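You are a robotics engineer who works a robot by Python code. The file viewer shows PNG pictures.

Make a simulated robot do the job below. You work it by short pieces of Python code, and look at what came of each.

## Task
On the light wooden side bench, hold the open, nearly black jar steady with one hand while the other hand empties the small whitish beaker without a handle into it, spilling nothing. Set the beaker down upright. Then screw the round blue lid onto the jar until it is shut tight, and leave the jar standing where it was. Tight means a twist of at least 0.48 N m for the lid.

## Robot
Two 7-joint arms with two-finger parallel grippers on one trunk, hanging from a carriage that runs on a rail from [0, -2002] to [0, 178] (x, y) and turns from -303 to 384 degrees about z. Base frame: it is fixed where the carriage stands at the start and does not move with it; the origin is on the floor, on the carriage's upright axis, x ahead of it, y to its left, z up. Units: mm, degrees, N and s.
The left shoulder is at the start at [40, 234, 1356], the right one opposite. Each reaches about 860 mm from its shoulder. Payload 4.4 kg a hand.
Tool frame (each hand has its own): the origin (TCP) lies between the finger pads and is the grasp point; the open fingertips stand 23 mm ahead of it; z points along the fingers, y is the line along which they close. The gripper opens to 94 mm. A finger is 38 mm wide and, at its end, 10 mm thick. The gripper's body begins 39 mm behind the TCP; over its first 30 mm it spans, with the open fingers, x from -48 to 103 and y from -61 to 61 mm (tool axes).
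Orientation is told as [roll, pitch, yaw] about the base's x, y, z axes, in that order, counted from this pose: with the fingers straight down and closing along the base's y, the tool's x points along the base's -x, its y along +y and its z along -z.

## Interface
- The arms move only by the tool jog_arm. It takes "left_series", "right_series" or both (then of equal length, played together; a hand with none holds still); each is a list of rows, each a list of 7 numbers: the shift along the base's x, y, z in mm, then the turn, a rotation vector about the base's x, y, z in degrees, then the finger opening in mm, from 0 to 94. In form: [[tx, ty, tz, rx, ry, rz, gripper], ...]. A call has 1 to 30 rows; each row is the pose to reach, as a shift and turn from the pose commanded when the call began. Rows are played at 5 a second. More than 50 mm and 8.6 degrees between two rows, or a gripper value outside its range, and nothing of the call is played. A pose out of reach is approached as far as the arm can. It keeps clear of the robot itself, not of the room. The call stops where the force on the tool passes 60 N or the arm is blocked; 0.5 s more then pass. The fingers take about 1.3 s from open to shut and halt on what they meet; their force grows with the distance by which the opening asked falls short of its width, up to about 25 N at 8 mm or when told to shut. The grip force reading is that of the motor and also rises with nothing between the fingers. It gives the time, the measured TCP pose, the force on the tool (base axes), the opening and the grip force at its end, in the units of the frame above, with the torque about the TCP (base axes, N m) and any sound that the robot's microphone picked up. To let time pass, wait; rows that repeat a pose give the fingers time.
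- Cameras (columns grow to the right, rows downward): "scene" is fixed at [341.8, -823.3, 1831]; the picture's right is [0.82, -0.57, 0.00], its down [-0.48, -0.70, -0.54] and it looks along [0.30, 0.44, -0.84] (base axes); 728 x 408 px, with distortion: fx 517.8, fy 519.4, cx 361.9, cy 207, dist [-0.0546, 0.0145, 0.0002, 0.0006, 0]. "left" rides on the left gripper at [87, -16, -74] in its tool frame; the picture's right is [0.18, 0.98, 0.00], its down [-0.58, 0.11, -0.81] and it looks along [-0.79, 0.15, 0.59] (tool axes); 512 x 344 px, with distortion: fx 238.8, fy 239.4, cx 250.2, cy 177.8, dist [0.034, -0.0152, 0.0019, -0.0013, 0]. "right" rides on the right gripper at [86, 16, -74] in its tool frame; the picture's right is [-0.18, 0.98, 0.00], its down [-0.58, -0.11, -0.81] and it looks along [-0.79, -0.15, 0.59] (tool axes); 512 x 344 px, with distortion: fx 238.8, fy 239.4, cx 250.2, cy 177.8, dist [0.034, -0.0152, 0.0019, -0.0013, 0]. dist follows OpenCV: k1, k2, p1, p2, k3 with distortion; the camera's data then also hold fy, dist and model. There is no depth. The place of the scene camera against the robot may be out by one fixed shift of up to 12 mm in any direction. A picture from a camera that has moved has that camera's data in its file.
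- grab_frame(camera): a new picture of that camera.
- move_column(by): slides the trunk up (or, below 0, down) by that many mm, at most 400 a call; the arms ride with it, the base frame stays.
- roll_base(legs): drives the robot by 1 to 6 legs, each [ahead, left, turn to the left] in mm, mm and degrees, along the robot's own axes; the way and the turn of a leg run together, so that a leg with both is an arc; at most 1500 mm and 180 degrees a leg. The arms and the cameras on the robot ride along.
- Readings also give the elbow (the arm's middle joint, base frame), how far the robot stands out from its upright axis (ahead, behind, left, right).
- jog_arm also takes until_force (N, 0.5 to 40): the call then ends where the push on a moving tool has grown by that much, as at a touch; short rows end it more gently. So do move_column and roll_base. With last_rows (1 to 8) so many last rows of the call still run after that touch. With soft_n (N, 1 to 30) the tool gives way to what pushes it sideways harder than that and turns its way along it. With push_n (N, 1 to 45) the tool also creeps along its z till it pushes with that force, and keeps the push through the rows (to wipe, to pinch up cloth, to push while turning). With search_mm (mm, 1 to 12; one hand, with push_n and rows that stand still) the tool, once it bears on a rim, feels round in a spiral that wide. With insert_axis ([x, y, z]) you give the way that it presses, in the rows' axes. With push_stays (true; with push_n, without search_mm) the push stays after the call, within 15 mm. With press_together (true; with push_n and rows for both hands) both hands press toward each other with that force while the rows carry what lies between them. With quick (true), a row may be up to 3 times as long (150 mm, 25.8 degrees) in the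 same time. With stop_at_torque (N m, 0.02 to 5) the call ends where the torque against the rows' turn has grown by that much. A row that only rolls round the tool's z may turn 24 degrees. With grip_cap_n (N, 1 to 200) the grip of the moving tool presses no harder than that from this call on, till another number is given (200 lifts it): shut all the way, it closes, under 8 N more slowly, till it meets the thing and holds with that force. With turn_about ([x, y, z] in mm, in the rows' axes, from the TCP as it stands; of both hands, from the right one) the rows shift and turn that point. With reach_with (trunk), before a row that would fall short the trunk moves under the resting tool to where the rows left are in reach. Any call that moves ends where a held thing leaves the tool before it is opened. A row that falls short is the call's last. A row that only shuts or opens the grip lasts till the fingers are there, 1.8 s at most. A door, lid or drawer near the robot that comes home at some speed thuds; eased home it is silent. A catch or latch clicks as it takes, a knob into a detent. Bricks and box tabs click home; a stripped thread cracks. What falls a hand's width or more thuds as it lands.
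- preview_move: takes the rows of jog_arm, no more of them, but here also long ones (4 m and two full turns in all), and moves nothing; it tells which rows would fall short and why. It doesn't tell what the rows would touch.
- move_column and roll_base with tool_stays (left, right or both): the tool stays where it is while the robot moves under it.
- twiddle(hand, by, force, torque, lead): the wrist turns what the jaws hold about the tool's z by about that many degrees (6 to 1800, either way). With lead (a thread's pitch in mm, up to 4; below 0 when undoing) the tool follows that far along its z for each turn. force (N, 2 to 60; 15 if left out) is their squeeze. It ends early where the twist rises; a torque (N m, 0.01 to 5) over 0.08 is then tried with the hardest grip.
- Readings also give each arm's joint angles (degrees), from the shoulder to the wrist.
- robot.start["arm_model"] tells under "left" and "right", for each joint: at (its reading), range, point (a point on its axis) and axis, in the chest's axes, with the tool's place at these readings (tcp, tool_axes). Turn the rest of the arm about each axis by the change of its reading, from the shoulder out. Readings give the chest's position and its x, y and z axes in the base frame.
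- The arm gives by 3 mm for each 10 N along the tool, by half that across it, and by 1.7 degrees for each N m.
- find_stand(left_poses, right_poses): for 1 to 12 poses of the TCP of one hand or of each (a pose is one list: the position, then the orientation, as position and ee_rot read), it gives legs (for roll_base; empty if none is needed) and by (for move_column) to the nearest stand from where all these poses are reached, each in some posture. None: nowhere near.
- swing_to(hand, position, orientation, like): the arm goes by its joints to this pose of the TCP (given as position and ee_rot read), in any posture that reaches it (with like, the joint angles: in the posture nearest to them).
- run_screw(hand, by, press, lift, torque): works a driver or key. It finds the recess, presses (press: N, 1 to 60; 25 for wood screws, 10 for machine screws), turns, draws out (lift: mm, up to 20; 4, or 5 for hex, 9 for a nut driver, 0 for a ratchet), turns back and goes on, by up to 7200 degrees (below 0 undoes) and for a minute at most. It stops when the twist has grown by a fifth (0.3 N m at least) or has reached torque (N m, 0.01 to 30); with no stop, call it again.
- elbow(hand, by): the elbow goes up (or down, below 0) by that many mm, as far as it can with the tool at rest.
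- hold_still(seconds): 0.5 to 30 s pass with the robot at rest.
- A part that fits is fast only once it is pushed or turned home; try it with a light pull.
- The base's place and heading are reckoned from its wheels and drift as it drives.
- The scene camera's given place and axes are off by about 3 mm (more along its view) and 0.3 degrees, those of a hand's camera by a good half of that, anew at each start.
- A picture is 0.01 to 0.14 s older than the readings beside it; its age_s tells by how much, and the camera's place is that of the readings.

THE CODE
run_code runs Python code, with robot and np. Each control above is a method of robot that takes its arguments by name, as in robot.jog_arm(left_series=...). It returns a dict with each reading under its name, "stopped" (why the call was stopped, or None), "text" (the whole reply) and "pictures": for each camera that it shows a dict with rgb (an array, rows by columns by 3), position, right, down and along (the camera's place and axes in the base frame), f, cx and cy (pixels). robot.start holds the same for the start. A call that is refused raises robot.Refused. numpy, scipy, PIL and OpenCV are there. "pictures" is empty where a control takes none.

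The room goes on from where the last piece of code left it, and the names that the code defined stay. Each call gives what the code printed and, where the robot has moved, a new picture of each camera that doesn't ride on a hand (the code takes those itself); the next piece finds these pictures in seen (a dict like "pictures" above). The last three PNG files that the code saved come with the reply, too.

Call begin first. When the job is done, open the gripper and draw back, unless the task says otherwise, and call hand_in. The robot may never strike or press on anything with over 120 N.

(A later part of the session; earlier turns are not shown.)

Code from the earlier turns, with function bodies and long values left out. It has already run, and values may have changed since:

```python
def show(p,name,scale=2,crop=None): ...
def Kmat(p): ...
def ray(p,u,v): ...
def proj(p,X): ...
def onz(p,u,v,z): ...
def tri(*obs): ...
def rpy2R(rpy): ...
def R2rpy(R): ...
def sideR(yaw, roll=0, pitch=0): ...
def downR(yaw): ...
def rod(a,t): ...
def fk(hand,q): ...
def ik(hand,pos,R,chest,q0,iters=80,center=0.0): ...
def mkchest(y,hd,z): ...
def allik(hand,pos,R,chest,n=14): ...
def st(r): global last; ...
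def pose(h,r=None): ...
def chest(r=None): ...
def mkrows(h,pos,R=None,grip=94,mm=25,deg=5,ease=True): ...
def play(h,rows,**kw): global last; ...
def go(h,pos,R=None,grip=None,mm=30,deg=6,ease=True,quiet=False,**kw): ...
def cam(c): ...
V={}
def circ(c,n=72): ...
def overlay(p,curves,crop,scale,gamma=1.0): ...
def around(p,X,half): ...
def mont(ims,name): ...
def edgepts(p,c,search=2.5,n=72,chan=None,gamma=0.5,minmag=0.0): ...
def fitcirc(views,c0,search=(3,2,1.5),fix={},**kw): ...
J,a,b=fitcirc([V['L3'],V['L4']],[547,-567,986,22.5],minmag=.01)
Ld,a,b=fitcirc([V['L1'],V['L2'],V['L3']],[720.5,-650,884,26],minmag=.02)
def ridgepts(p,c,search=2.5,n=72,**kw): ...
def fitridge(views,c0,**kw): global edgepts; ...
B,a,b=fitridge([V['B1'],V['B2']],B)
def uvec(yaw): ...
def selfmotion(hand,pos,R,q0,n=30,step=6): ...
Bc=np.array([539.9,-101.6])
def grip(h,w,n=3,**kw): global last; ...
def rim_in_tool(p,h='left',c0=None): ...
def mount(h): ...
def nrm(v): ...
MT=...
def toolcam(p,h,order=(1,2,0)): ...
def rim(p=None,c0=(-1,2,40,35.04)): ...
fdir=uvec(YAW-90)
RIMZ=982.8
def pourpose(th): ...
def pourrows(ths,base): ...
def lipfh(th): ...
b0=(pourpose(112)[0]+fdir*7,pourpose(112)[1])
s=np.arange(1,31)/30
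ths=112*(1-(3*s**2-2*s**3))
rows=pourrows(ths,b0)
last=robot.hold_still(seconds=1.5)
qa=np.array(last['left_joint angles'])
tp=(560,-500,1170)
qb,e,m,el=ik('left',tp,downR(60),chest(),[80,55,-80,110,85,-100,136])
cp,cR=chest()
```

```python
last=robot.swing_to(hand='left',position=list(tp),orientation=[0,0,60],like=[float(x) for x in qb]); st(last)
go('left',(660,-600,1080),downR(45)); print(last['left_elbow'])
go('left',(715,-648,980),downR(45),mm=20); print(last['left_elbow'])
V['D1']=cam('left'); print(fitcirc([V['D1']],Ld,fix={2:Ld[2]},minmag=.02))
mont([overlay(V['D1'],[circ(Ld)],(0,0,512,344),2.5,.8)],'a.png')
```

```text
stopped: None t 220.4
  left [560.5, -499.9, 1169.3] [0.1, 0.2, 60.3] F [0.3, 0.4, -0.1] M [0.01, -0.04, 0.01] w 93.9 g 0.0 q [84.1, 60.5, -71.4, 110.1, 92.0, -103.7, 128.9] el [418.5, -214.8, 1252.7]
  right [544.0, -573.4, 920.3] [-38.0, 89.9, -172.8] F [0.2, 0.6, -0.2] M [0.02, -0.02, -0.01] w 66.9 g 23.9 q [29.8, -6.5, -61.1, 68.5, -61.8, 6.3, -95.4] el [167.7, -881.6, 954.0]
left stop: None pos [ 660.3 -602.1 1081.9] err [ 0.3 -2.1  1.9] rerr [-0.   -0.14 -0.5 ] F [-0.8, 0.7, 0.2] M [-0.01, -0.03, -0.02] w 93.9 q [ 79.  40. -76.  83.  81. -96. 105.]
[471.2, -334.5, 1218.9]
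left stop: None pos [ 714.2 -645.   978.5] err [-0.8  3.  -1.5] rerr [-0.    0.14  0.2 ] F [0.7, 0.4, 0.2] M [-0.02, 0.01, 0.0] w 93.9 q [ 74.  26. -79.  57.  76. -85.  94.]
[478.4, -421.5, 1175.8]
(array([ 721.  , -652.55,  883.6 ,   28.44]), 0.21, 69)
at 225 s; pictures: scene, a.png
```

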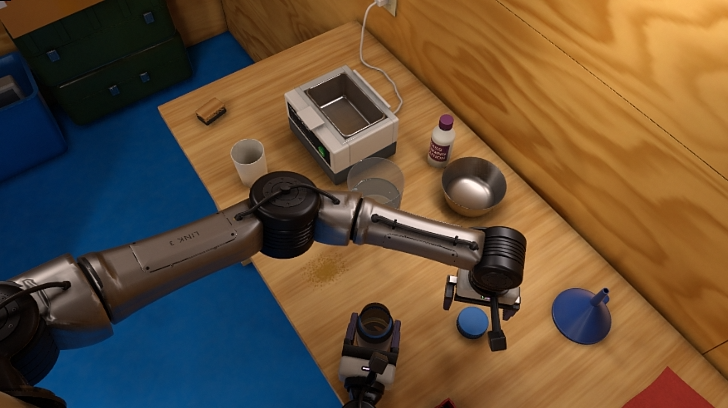

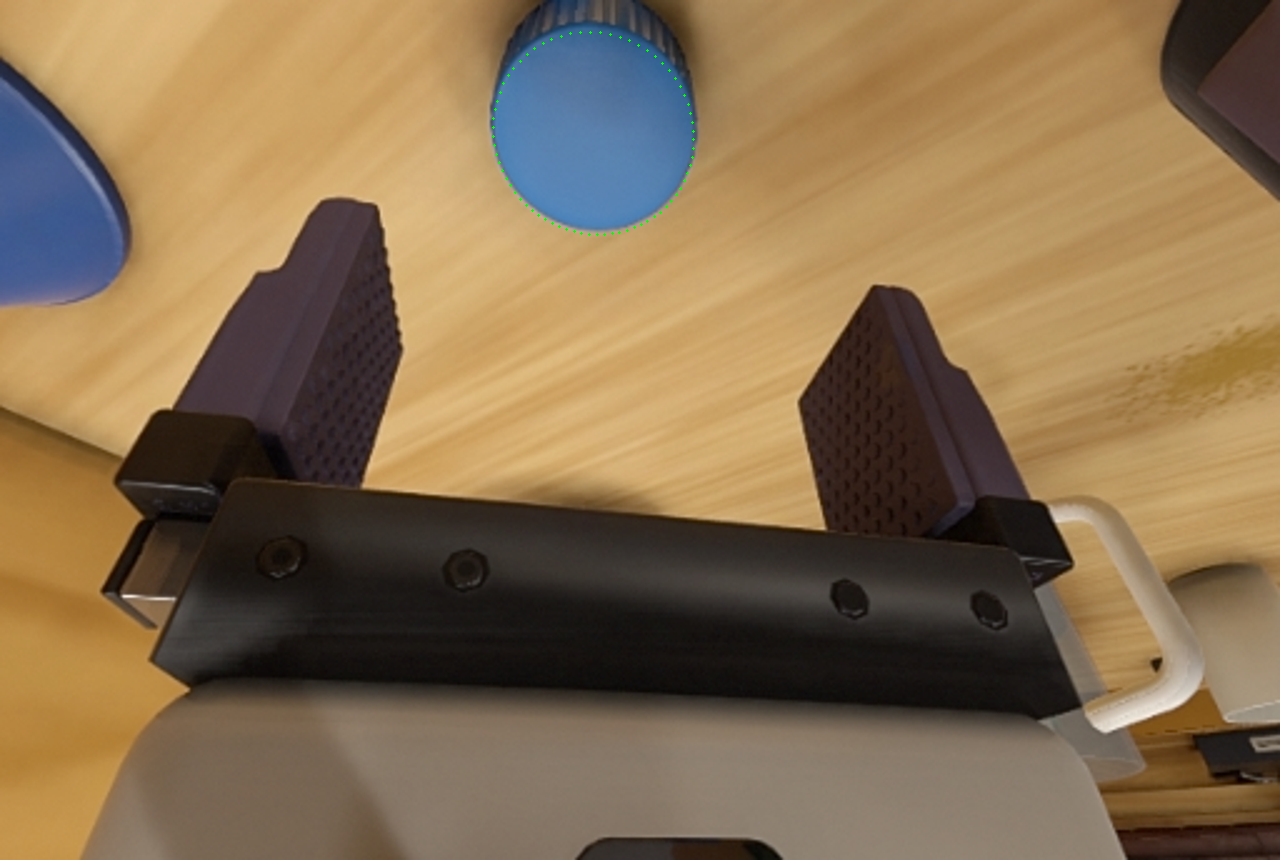

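```python
def lidtool(p=None,c0=(0,0,-5,28.4),**kw):
    # frame: (x,-y,-z) of the tool, so z is up
    p=p or cam('left'); q=dict(p); M=np.diag([1,-1,-1.])
    for k in MT['left']: q[k]=M@MT['left'][k]
    return fitcirc([q],c0,minmag=.02,**kw),q
go('left',(721.3,-652,925),downR(15),grip=80,mm=15,deg=8); print(last['left_elbow'])
V['D2']=cam('left'); c=fitcirc([V['D2']],Ld,fix={2:Ld[2]},minmag=.02); print(c,fitcirc([V['D2'],V['D1']],Ld,minmag=.02))
go('left',(721.3,-652,889),downR(15),mm=5,ease=False,until_force=4); print(last['left_elbow'])
V['D3']=cam('left'); r_,q=lidtool(V['D3'],fix={3:28.4},search=(8,5,3,2)); print(r_)
mont([overlay(q,[circ(r_[0])],(0,0,512,344),2.5,.8)],'a.png')
```

```text
left stop: None pos [ 721.6 -652.1  925.3] err [ 0.3 -0.1  0.3] rerr [-0.12  0.07  0.2 ] F [-0.2, -0.7, -0.2] M [-0.03, 0.07, 0.01] w 79.9 q [ 71.  22. -82.  48.  77. -79.  60.]
[473.3, -448.6, 1157.0]
(array([ 720.21, -653.08,  883.6 ,   27.27]), 0.33, 46) (array([ 720.46, -653.22,  885.32,   28.11]), 0.28, 92)
left stop: None pos [ 719.7 -652.7  889.6] err [-1.6 -0.7  0.6] rerr [-0.15  0.17 -0.3 ] F [-0.1, -0.8, 0.5] M [0.0, 0.0, 0.01] w 79.9 q [ 68.  19. -82.  41.  76. -76.  57.]
[468.5, -466.1, 1141.8]
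(array([ 2.02, -0.34, -6.34, 28.4 ]), 0.2, 66)
at 229 s; pictures: scene, a.png
```

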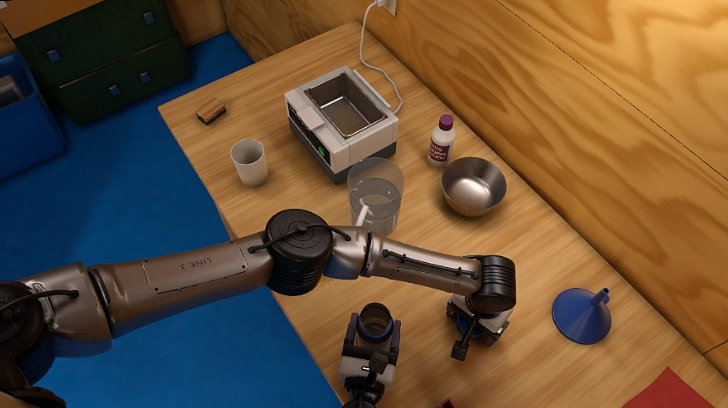

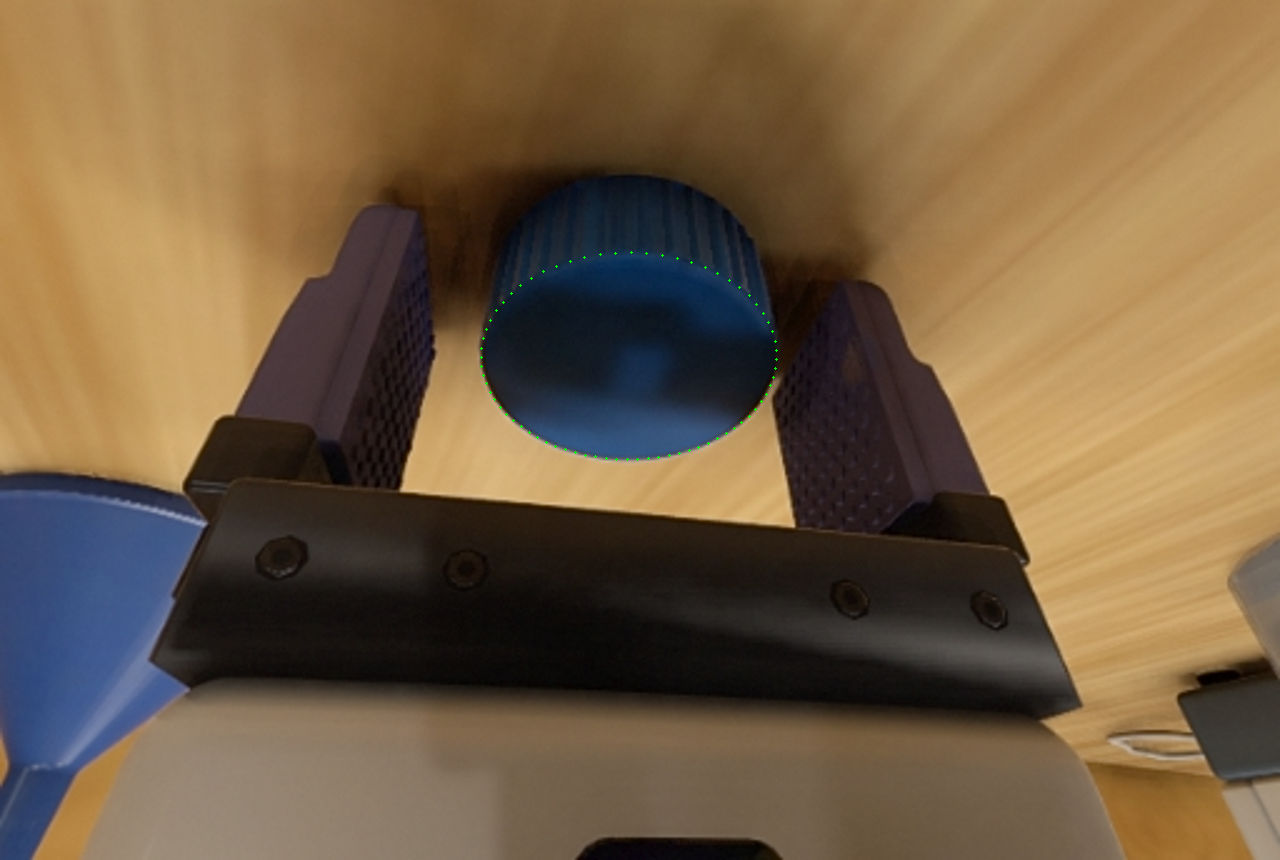

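```python
grip('left',62,3); grip('left',53,4); print(lidtool(c0=r_[0],fix={3:28.4})[0])
grip('left',72,3)
last=robot.jog_arm(left_series=[[0,0,0,0,0,10*i,72] for i in range(1,10)]); print(last['stopped'],last['left_position'],last['left_ee_rot'],last['left_joint angles'])
print(lidtool(c0=(0,0,-6.3,28.4),fix={3:28.4},search=(6,4,2))[0])
grip('left',62,3); grip('left',53,3); grip('left',0,4); a=lidtool(c0=(0,0,-6.3,28.4),fix={3:28.4},search=(6,4,2))[0]; print(a)
LIDPICK=pose('left'); print(LIDPICK[0])
last=robot.jog_arm(left_series=[[0,0,z,0,0,0,0] for z in(1.5,3,6,10,15)]); print(last['left_width'])
V['D4']=cam('left'); r_,q=lidtool(V['D4'],c0=a[0],fix={3:28.4},search=(6,4,2)); print(r_)
mont([overlay(q,[circ(r_[0]),circ(r_[0]-[0,0,23.5,-.3])],(100,30,400,230),4,.7)],'a.png')
```

```text
left grip None w 62.0 g 0.1 F [0.06, 0.05, -0.04] M [0.01, 0.0, -0.01] []
left grip None w 57.0 g 12.0 F [0.12, 0.04, 0.18] M [-0.01, 0.0, 0.01] []
(array([ 1.83,  0.5 , -6.33, 28.4 ]), 0.24, 71)
left grip None w 71.9 g 0.1 F [-0.02, 0.17, -0.16] M [-0.02, 0.0, 0.0] []
None [719.3, -653.1, 889.2] [-0.1, -0.1, 105.0] [67.3, 19.0, -77.5, 41.8, 72.0, -77.3, 146.8]
(array([ 0.51, -0.19, -6.09, 28.4 ]), 0.11, 70)
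left grip None w 62.2 g 0.1 F [-0.05, 0.11, -0.12] M [0.01, 0.01, 0.02] []
left grip None w 56.7 g 9.6 F [-0.1, 0.16, -0.11] M [0.0, -0.02, 0.01] []
left grip None w 56.3 g 24.1 F [-0.2, 0.07, 0.32] M [0.0, -0.03, -0.02] []
(array([ 0.84,  0.36, -6.12, 28.4 ]), 0.12, 64)
[ 719.4 -652.7  889.1]
56.3
(array([ 1.13,  0.38, -5.98, 28.4 ]), 0.15, 68)
at 240 s; pictures: scene, a.png
```

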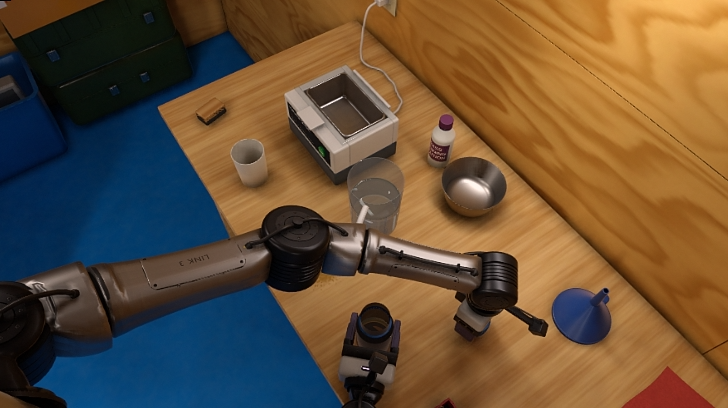

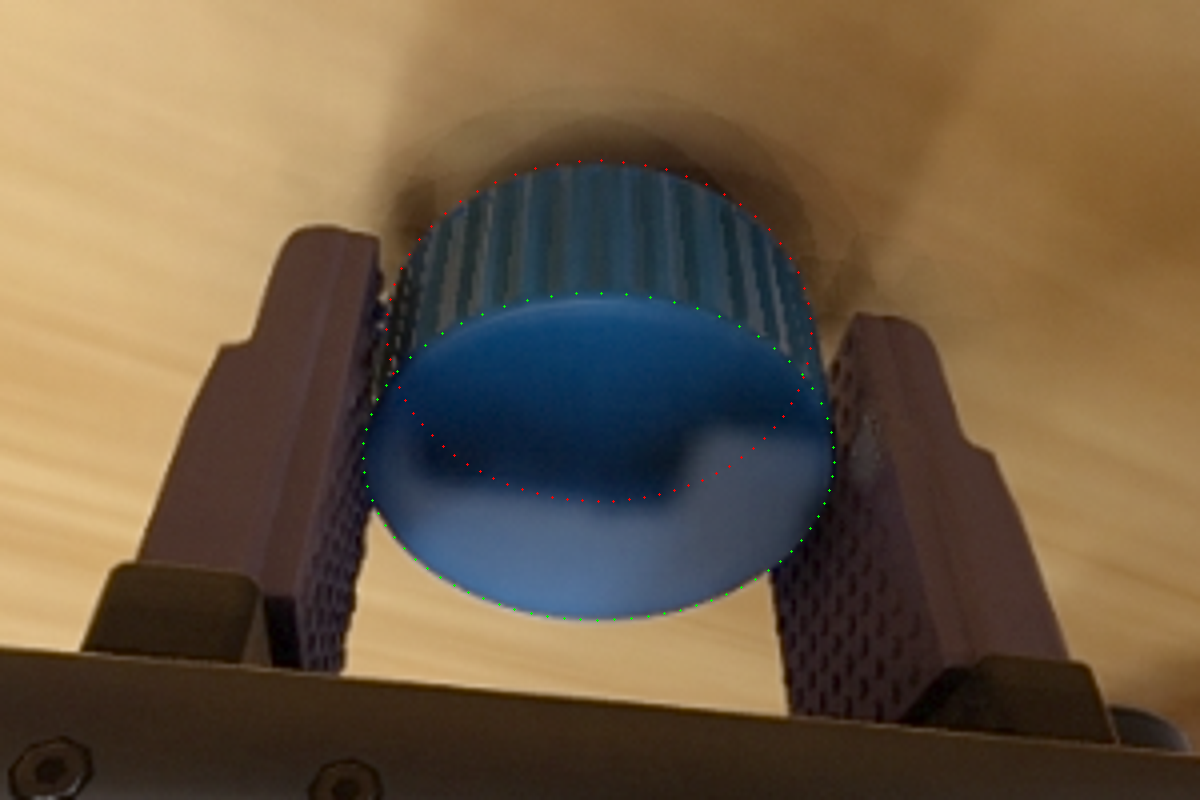

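```python
go('left',(715,-648,1060),downR(95),mm=25)
go('left',(548,-570.4,1060),downR(85),mm=25); print(last['left_elbow'])
go('left',(548,-570.4,1035),downR(85),mm=8); V['S1']=cam('left'); V['S1r']=cam('right')
print(lidtool(V['S1'],c0=r_[0],fix={3:28.4})[0])
cj=fitcirc([V['S1']],[548,-570.4,983,25.8],fix={3:25.8},minmag=.005,search=(4,3,2)); print(cj)
mont([overlay(V['S1'],[circ(cj[0])],(120,0,380,220),4,.6)],'a.png'); show(V['S1r'],'b.png')
```

```text
left stop: None pos [ 715.8 -649.3 1060.2] err [ 0.8 -1.3  0.2] rerr [0.28 0.23 0.1 ] F [-0.5, 1.1, -0.1] M [-0.03, -0.03, -0.01] w 56.3 q [ 80.  28. -77.  60.  78. -93. 146.]
left stop: None pos [ 548.  -571.2 1060.9] err [ 0.  -0.8  0.9] rerr [-0.02 -0.2  -0.4 ] F [-0.9, 0.4, -0.7] M [0.0, 0.04, -0.01] w 56.3 q [ 72.  52. -74. 110.  80. -95. 161.]
[437.7, -260.9, 1197.8]
left stop: None pos [ 547.7 -570.  1033.9] err [-0.3  0.4 -1.1] rerr [-0.22 -0.18  0.1 ] F [-0.4, -0.9, -1.0] M [-0.02, 0.0, 0.03] w 56.3 q [ 70.  52. -75. 110.  78. -93. 161.]
(array([ 0.98,  0.32, -6.16, 28.4 ]), 0.14, 64)
(array([ 548.88, -570.35,  982.74,   25.8 ]), 0.4, 63)
at 247 s; pictures: scene, a.png, b.png
```

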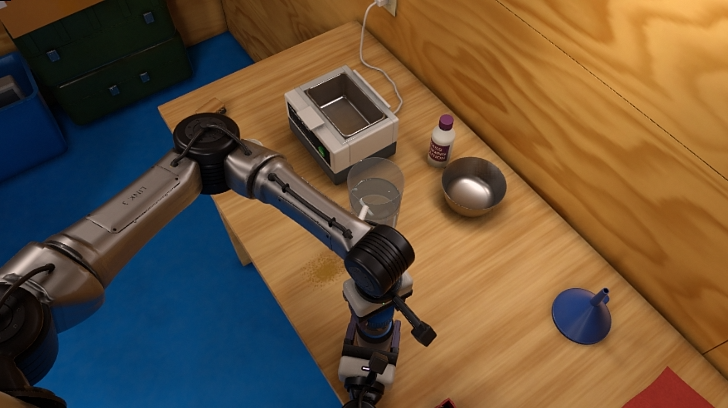

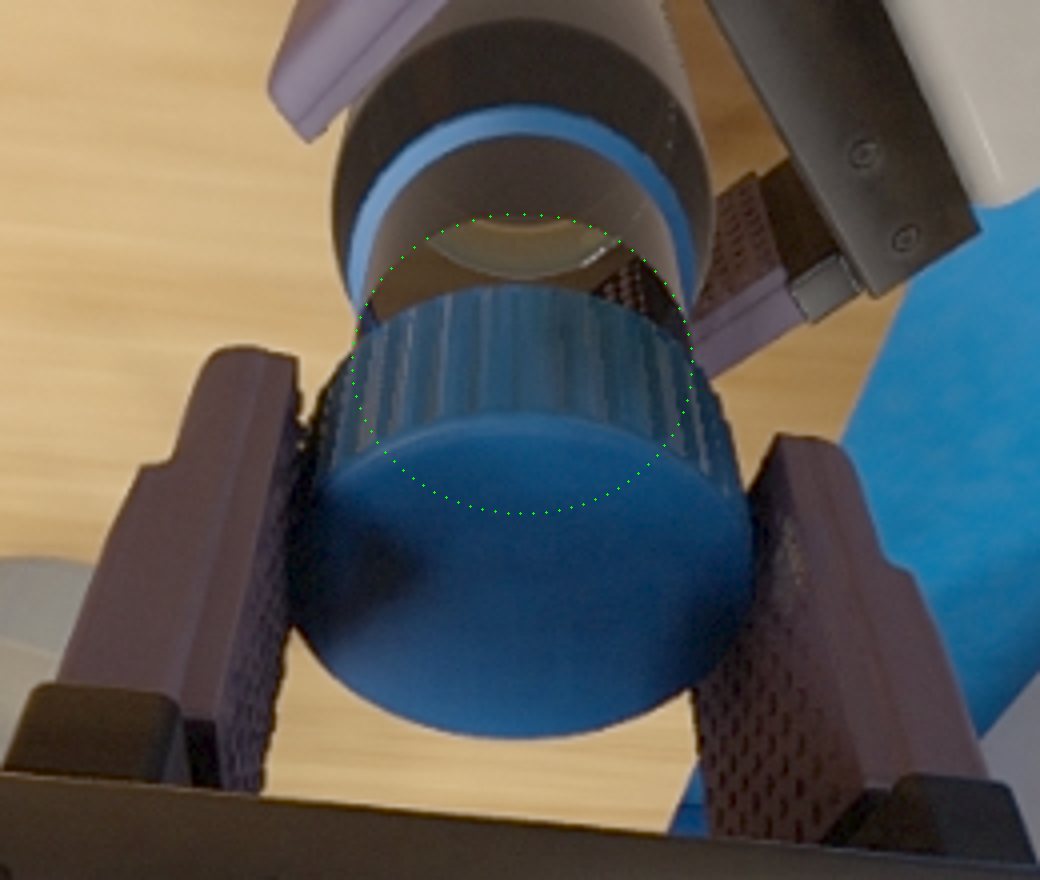

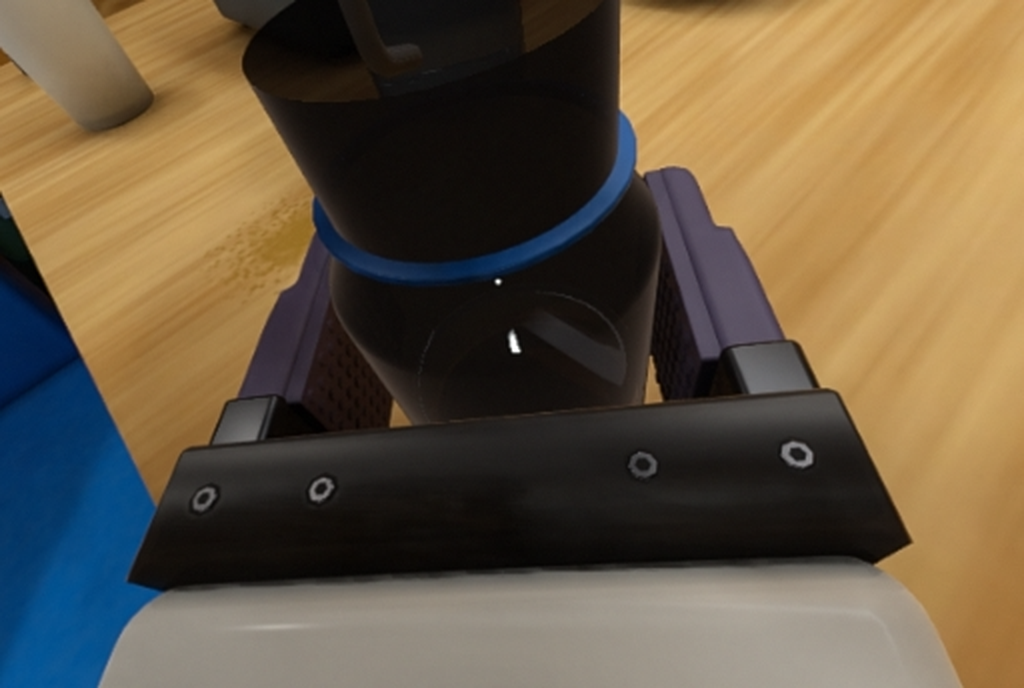

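```python
last=robot.jog_arm(left_series=[[.8*t,.6*t,-15*t,0,0,0,0] for t in np.linspace(.2,1,5)],until_force=4); st(last)
V['S2']=cam('left'); V['S2r']=cam('right')
a,q=lidtool(V['S2'],c0=r_[0],fix={3:28.4}); print('lid',a)
z=RIMZ-pose('left')[0][2]
cs=[circ([a[0][0],a[0][1],z,25.8]),circ([a[0][0],a[0][1],z-21,25.8]),circ([a[0][0],a[0][1],z-39,33.6]),circ(a[0]-[0,0,23.3,-.1])]
mont([overlay(q,cs,(170,10,330,150),7,.6)],'a.png'); show(V['S2r'],'b.png')
```

```text
stopped: None t 248.0
  left [548.7, -570.2, 1019.0] [-0.2, 0.2, 85.0] F [-0.1, -0.4, 0.4] M [0.03, -0.02, 0.02] w 56.3 g 24.2 q [68.3, 51.5, -75.5, 109.0, 76.4, -91.6, 160.0] el [432.8, -262.5, 1181.7]
  right [544.1, -573.5, 920.3] [-45.4, 89.9, 179.7] F [0.1, -0.6, -0.5] M [0.03, -0.05, -0.02] w 66.9 g 24.3 q [29.5, -6.7, -60.6, 68.3, -62.4, 6.7, -95.3] el [167.1, -878.2, 952.0]
lid (array([ 0.85,  0.38, -6.21, 28.4 ]), 0.12, 68)
at 248 s; pictures: scene, a.png, b.png
```

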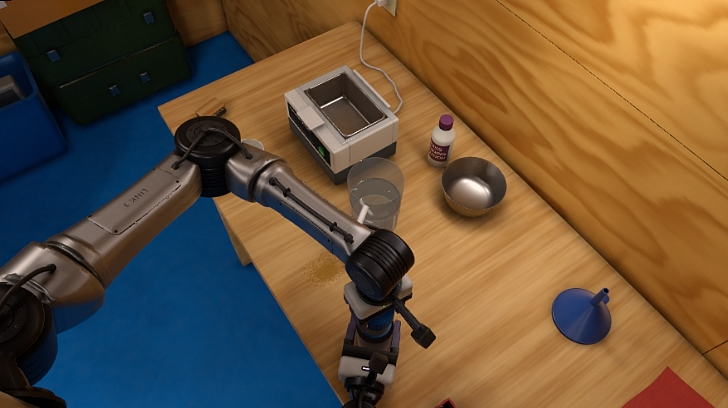

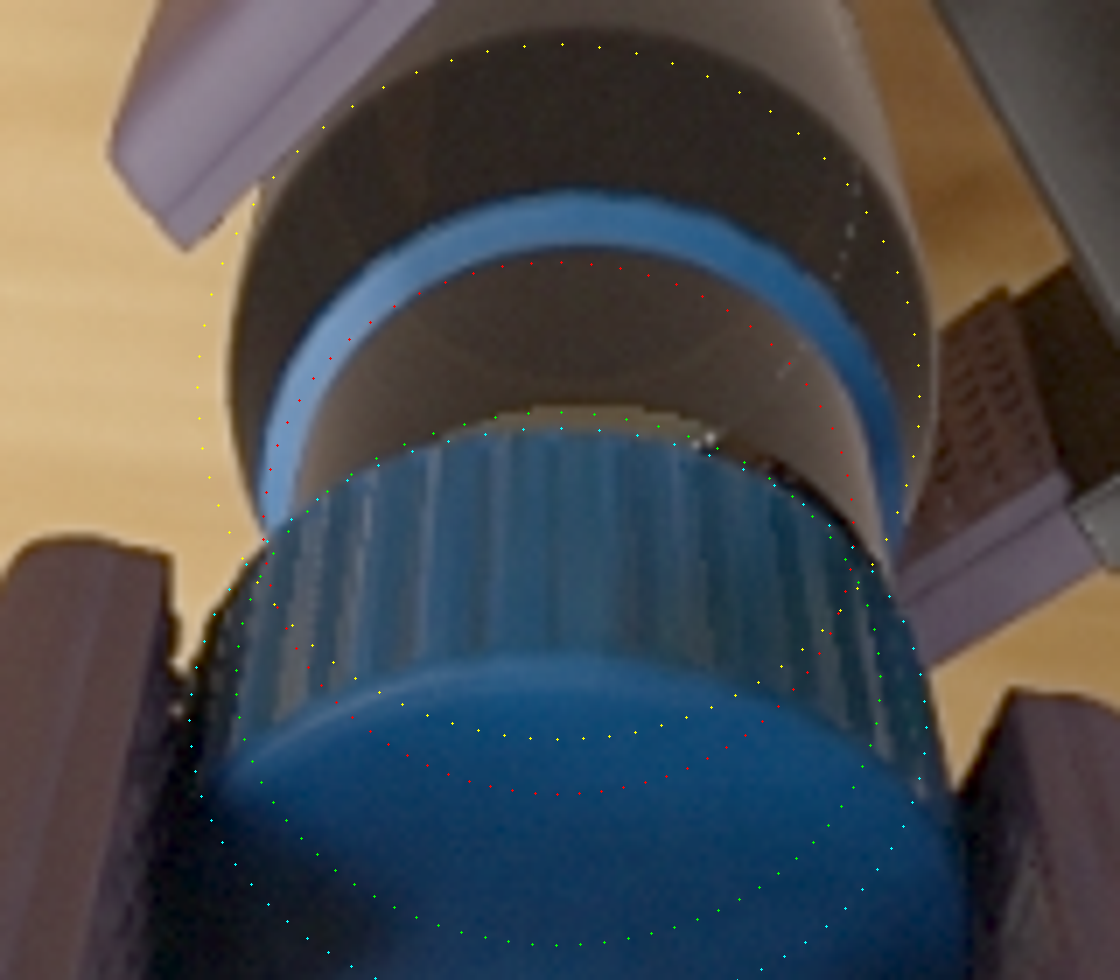

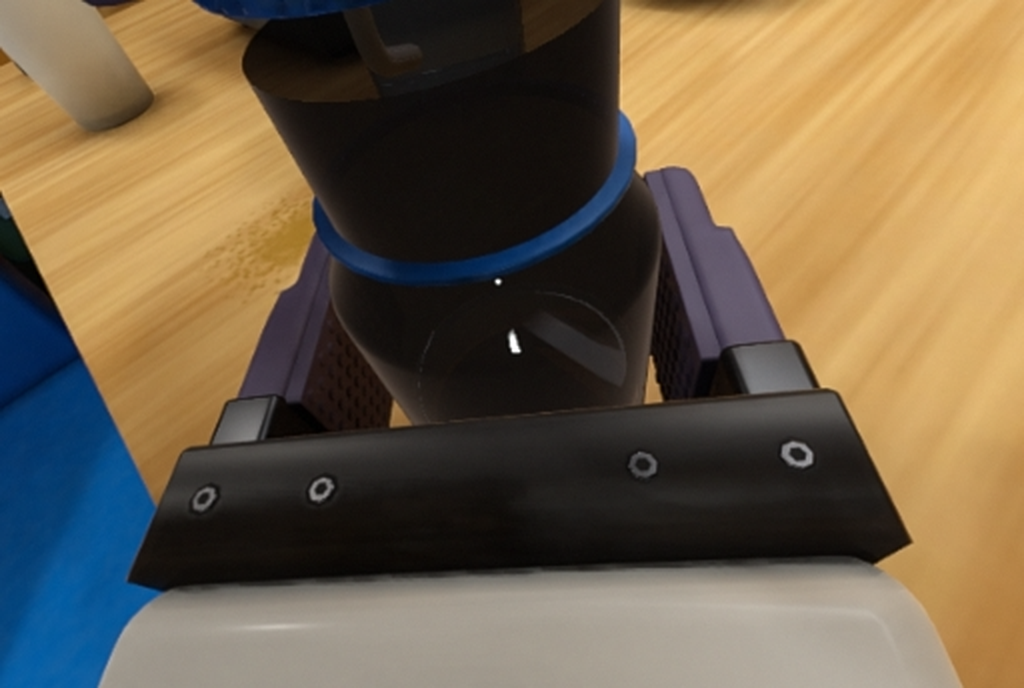

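```python
def fitarc(p,c0,amin,amax,fix={},search=(4,3,2,1.5),minmag=.004):
    global edgepts
    e=edgepts
    def ep(p,c,sr,**kw):
        return [o for o in e(p,c,sr,**kw) if ((o[0]*5-amin)%360)<=(amax-amin)]
    edgepts=ep
    try: return fitcirc([p],c0,search=search,fix=fix,minmag=minmag)
    finally: edgepts=e
def toolup(p):
    q=dict(p); M=np.diag([1,-1,-1.])
    for k in MT['left']: q[k]=M@MT['left'][k]
    return q
# reference heights from the earlier open-jar views
for k in('L3','L4'):
    p=V[k]; j=fitcirc([p],J,fix={2:J[2]},minmag=.01)[0]; az=np.degrees(np.arctan2(*(p['position'][:2]-j[:2])[::-1]))
    print(k,'shoulder',fitarc(p,[j[0],j[1],942,34],az-90,az+90,fix={0:j[0],1:j[1]},search=(2,1.5,1)),'ringin',fitarc(p,[j[0],j[1],961,25.8],az-70,az+70,fix={0:j[0],1:j[1],3:25.8},search=(1.5,1)))
out=[]
for k,tz in(('S1',1034),('S2',1019)):
    q=toolup(V[k]); z=RIMZ-tz
    sh=fitarc(q,[1.5,-1.5,z-39,33.6],-95,95,fix={3:33.6}); ri=fitarc(q,[1.5,-1.5,z-21,25.8],-80,80,fix={3:25.8},search=(2.5,2,1.5))
    print(k,'z',z,'sh',sh,'ring',ri)
    if k=='S1': print('rim',fitarc(q,[1.5,-1.5,z,25.8],-60,60,fix={3:25.8,2:z},search=(2.5,2,1.5)))
    out.append(overlay(q,[circ(sh[0]),circ(ri[0])],(180,0,320,130),5.5,.6))
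mont(out,'a.png')
```

```text
L3 shoulder (array([ 546.48, -568.13,  940.96,   33.51]), 0.1, 36) ringin (array([ 546.48, -568.13,  960.24,   25.8 ]), 0.1, 28)
L4 shoulder (array([ 546.83, -568.34,  940.44,   33.52]), 0.09, 36) ringin (array([ 546.83, -568.34,  960.04,   25.8 ]), 0.11, 28)
S1 z -51.200000000000045 sh (array([  0.21,  -0.29, -93.62,  33.6 ]), 0.24, 39) ring (array([  0.04,  -0.4 , -75.63,  25.8 ]), 0.1, 32)
rim (array([  0.56,   0.09, -51.2 ,  25.8 ]), 0.24, 22)
S2 z -36.200000000000045 sh (array([  1.28,  -1.85, -78.36,  33.6 ]), 0.17, 38) ring (array([  1.1 ,  -1.91, -60.41,  25.8 ]), 0.11, 33)
at 248 s; pictures: a.png
```

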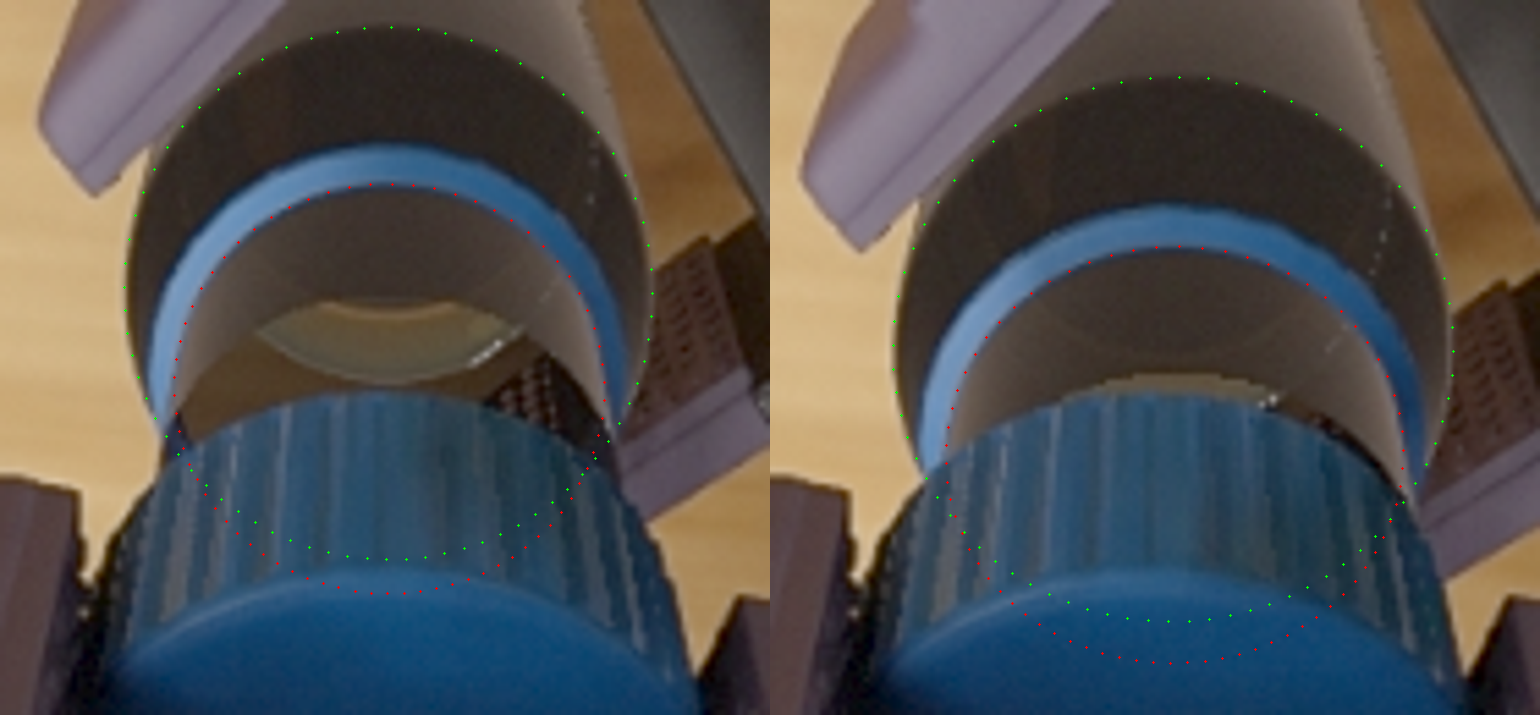

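```python
def jaroff():
    p=cam('left'); q=toolup(p); z=RIMZ-pose('left')[0][2]
    sh=fitarc(q,[1,0,z-42,33.6],-95,95,fix={3:33.6})
    return sh,p
last=robot.jog_arm(left_series=[[-1,0,-1,0,0,0,0],[-2.0,-.1,-2.5,0,0,0,0]]); print(last['left_position'],last['left_ee_rot'])
sh,p=jaroff(); print(sh)
off=np.array([sh[0][0]-.85,-(sh[0][1]-.4),0]); d=pose('left')[1]@off; print('left over',d)
if np.linalg.norm(d)<2:
    if np.linalg.norm(d)>.5:
        last=robot.jog_arm(left_series=[[float(d[0]*.8),float(d[1]*.8),-.5,0,0,0,0]]); print(jaroff()[0])
    last=robot.jog_arm(left_series=[[0,0,-1.0*i,0,0,0,0] for i in range(1,28)],until_force=4); st(last)
    sh,p=jaroff(); print(sh,lidtool(p,c0=r_[0],fix={3:28.4})[0])
    show(p,'a.png',4,(150,0,360,220)); show(cam('right'),'b.png')
```

```text
[546.1, -568.8, 1017.0] [-0.2, 0.2, 85.1]
(array([  1.55,   0.84, -75.43,  33.6 ]), 0.22, 39)
left over [ 0.38 -0.74  0.  ]
(array([  0.8 ,   0.41, -75.39,  33.6 ]), 0.2, 38)
stopped: stopped in row 9 (left hand): the force on the tool changed by as much as was asked; the commanded pose now lies on the row's line, as far along as the tool got t 251.7
  left [547.2, -570.2, 1011.0] [-0.2, 0.2, 85.0] F [-0.2, -0.3, 0.5] M [-0.01, 0.01, 0.0] w 56.3 g 24.1 q [68.5, 51.4, -77.2, 108.9, 76.0, -90.1, 160.4] el [433.1, -266.0, 1176.5]
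  right [544.1, -573.6, 920.3] [-51.4, 89.9, 173.9] F [-0.5, 0.8, -0.3] M [0.01, -0.01, 0.01] w 66.9 g 23.9 q [29.4, -6.7, -60.4, 68.3, -62.4, 6.8, -95.4] el [167.1, -878.2, 952.0]
(array([  0.15,   0.13, -69.9 ,  33.6 ]), 0.24, 37) (array([ 0.78,  0.38, -6.29, 28.4 ]), 0.15, 67)
at 252 s; pictures: scene, a.png, b.png
```

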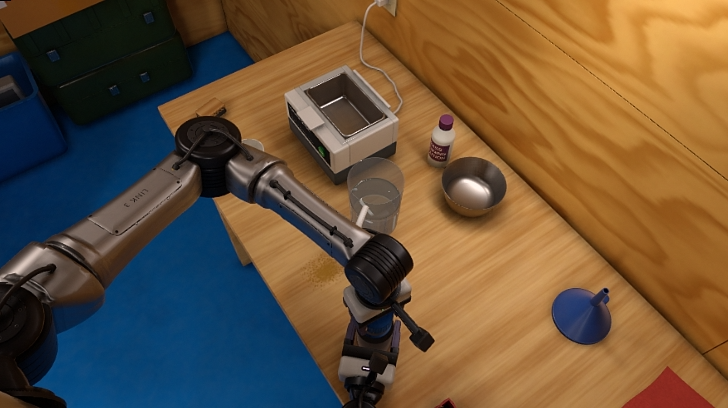

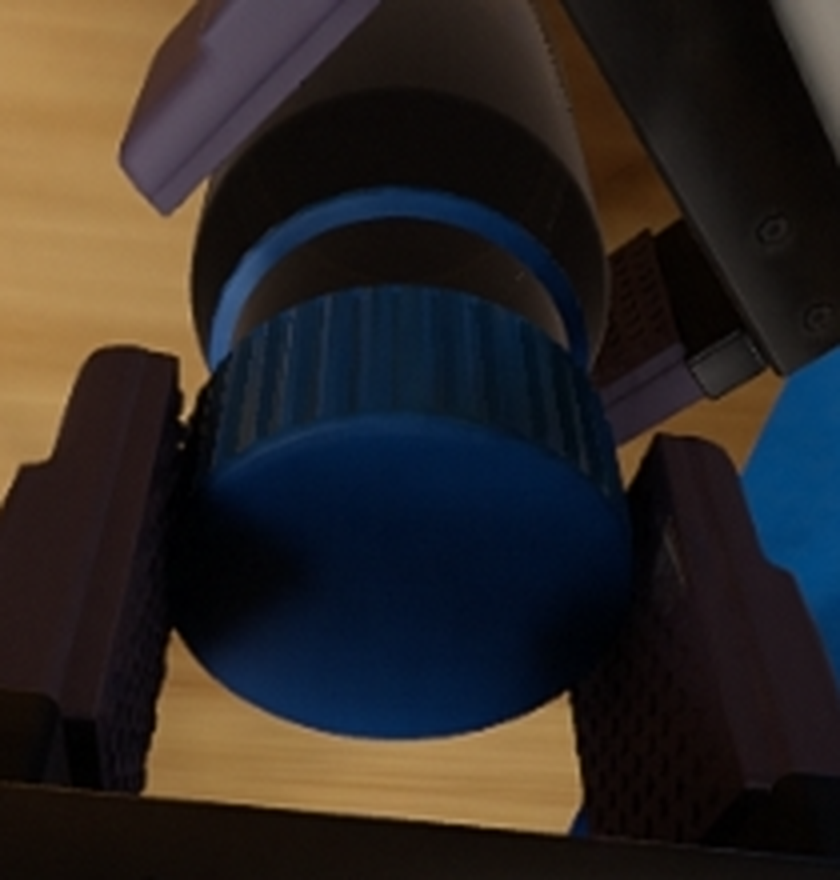

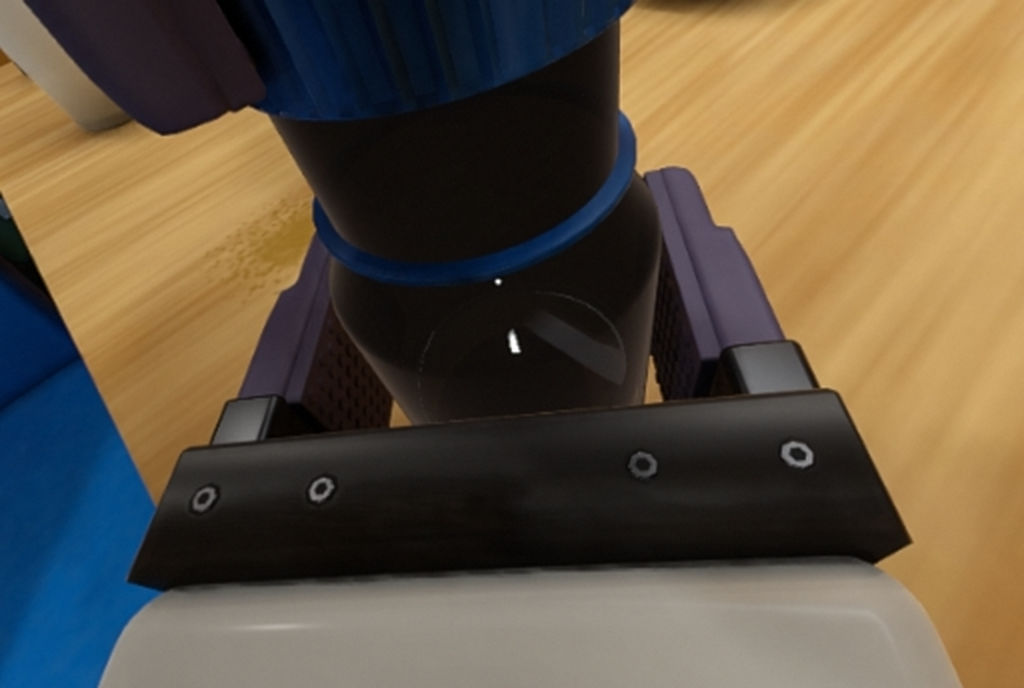

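```python
last=robot.jog_arm(left_series=[[0,0,0,0,0,0,0]]*10,push_n=6); st(last); print(last['text'][:200])
Ms=[];Fs=[]
for i in range(5):
    last=robot.hold_still(seconds=.5); Ms.append(last['left_moment']); Fs.append(last['left_mean force'])
print(np.mean(Fs,0),np.mean(Ms,0),last['left_position'])
sh,p=jaroff(); print(sh,lidtool(p,c0=r_[0],fix={3:28.4})[0]); show(cam('right'),'b.png')
```

```text
stopped: None t 254.0
  left [547.0, -570.2, 994.5] [0.0, 0.0, 85.0] F [-0.75, 0.47, 1.94] M [-0.01, 0.02, 0.03] w 56.3 g 24.1 q [66.9, 51.1, -77.7, 107.9, 74.6, -88.7, 159.8] el [431.4, -263.3, 1172.6]
  right [544.5, -573.8, 920.3] [-24.5, 89.6, -159.3] F [0.29, -0.75, 0.39] M [-0.07, 0.02, 0.0] w 66.8 g 24.8 q [29.7, -6.5, -60.9, 68.3, -62.3, 6.4, -94.9] el [168.1, -881.3, 954.5]
clock: 254.0
left_position: [547.0, -570.2, 994.5]
left_ee_rot: [0.0, 0.0, 85.0]
left_ft_force: [-1.9, 1.0, 4.9]
left_mean force: [-0.75, 0.47, 1.94]
left_moment: [-0.01, 0.02, 0.03]
left_width: 56.3

[-1.79  1.53  4.98] [0.02 0.06 0.  ] [547.1, -570.2, 994.5]
(array([  1.07,   0.35, -52.71,  33.6 ]), 0.21, 35) (array([ 1.08,  0.37, -5.85, 28.4 ]), 0.23, 65)
at 257 s; pictures: scene, b.png
```

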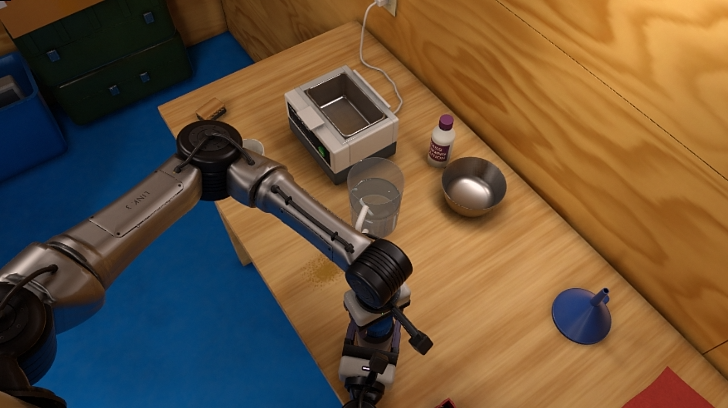

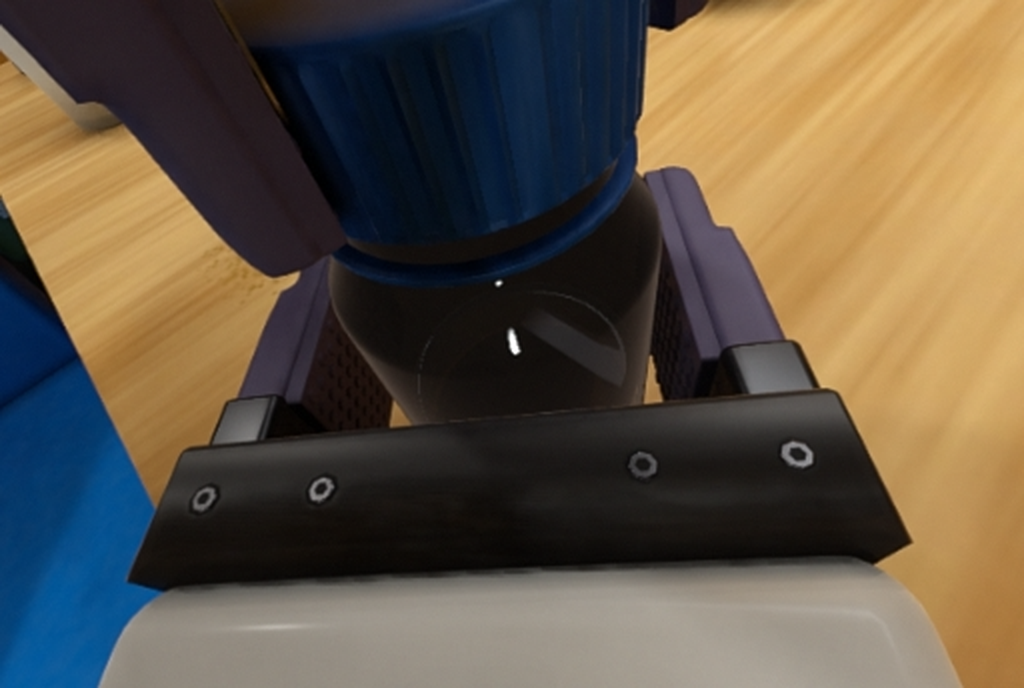

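```python
def meas(n=5):
    global last
    A=[]
    for i in range(n):
        last=robot.hold_still(seconds=.5); A.append([*last['left_mean force'],*last['left_moment'],*last['right_mean force'],*last['right_moment']])
    A=np.mean(A,0); print('  L F',A[:3],'M',A[3:6],' R F',A[6:9],'M',A[9:],'pos',last['left_position'],last['left_ee_rot'],'q7',last['left_joint angles'][6],'w',last['left_width'],last['right_width']); return A
def turn(deg,step,torque,push=6,sh=(0,0)):
    global last
    n=int(round(deg/step))
    kw={'push_n':push} if push else {}
    last=robot.jog_arm(left_series=[[sh[0],sh[1],0,0,0,-step*i,0] for i in range(1,n+1)],stop_at_torque=torque,**kw)
    print(last['stopped'],last['left_position'],last['left_ee_rot'],last['left_ft_force'],last['left_moment'],{k:v for k,v in last.items() if 'sound' in k or 'hear' in k})
    return last
turn(90,6,.3,sh=(-.3,.3)); meas(3); V['T1']=cam('right'); show(V['T1'],'a.png'); print(last['text'][-300:])
```

```text
None [548.0, -569.9, 992.7] [0.0, 0.4, -4.7] [-1.9, 1.5, 4.9] [0.03, 0.09, 0.07] {}
  L F [-1.74  1.21  5.04] M [0.04 0.06 0.07]  R F [ 1.24 -1.72  0.17] M [-0.08  0.03 -0.08] pos [548.0, -569.9, 992.7] [0.0, 0.4, -4.8] q7 70.3 w 56.3 66.8
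.4, -95.1]
right_elbow: [168.1, -881.3, 954.5]
trunk travel left (down, up): [-484.0, 286.0]
robot x, y, heading: [-4.7, -648.7, -19.3]
stands out: [545.0, 94.0, 581.0, 298.0]
chest position: [0.0, -648.7, 1266.7]
chest axes: [[0.9434, -0.3316, 0.0002], [0.3316, 0.9434, 0.0001], [-0.0003, 0.0, 1.0]]
at 261 s; pictures: scene, a.png
```

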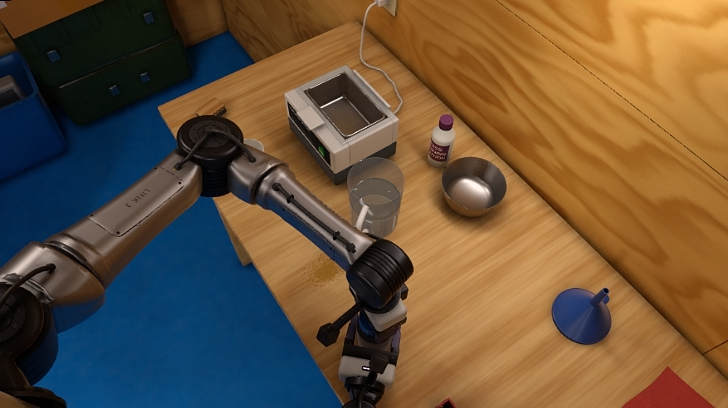

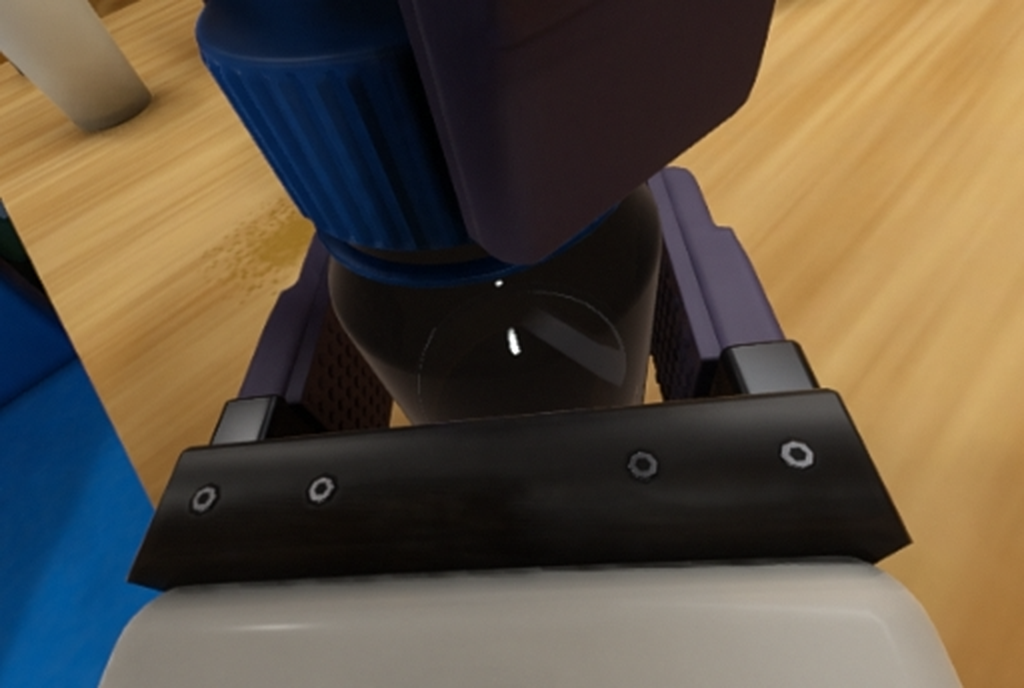

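```python
turn(110,5,.25,sh=(-.3,.2)); meas(3); V['T2']=cam('right')
if not last['stopped'] and abs(last['left_moment'][2])<.2:
    turn(116,4,.25); meas(3)
V['T3']=cam('right'); mont([overlay(V[k],[],(90,0,390,220),2.6,.6) for k in('T2','T3')],'a.png')
```

```text
None [546.6, -569.8, 991.2] [-0.1, 0.2, -114.7] [-0.7, 0.5, 4.5] [0.04, 0.02, 0.06] {}
  L F [-1.18  0.96  4.72] M [0.06 0.03 0.05]  R F [ 0.46 -0.9  -0.04] M [-0.1   0.   -0.05] pos [546.6, -569.8, 991.2] [-0.1, 0.2, -114.7] q7 -38.9 w 56.3 66.8
stopped in row 14 (left hand): the torque grew by the amount asked; the commanded pose is now the measured one [547.4, -569.9, 991.4] [-0.1, -0.1, -165.5] [-0.1, 0.5, -0.9] [0.0, 0.02, -0.27] {}
  L F [-0.58  0.69 -0.06] M [ 0.05  0.04 -0.29]  R F [ 0.37 -0.83 -0.09] M [-0.04  0.    0.28] pos [547.1, -569.9, 991.4] [-0.1, -0.1, -165.5] q7 -89.3 w 56.3 66.8
at 273 s; pictures: scene, a.png
```

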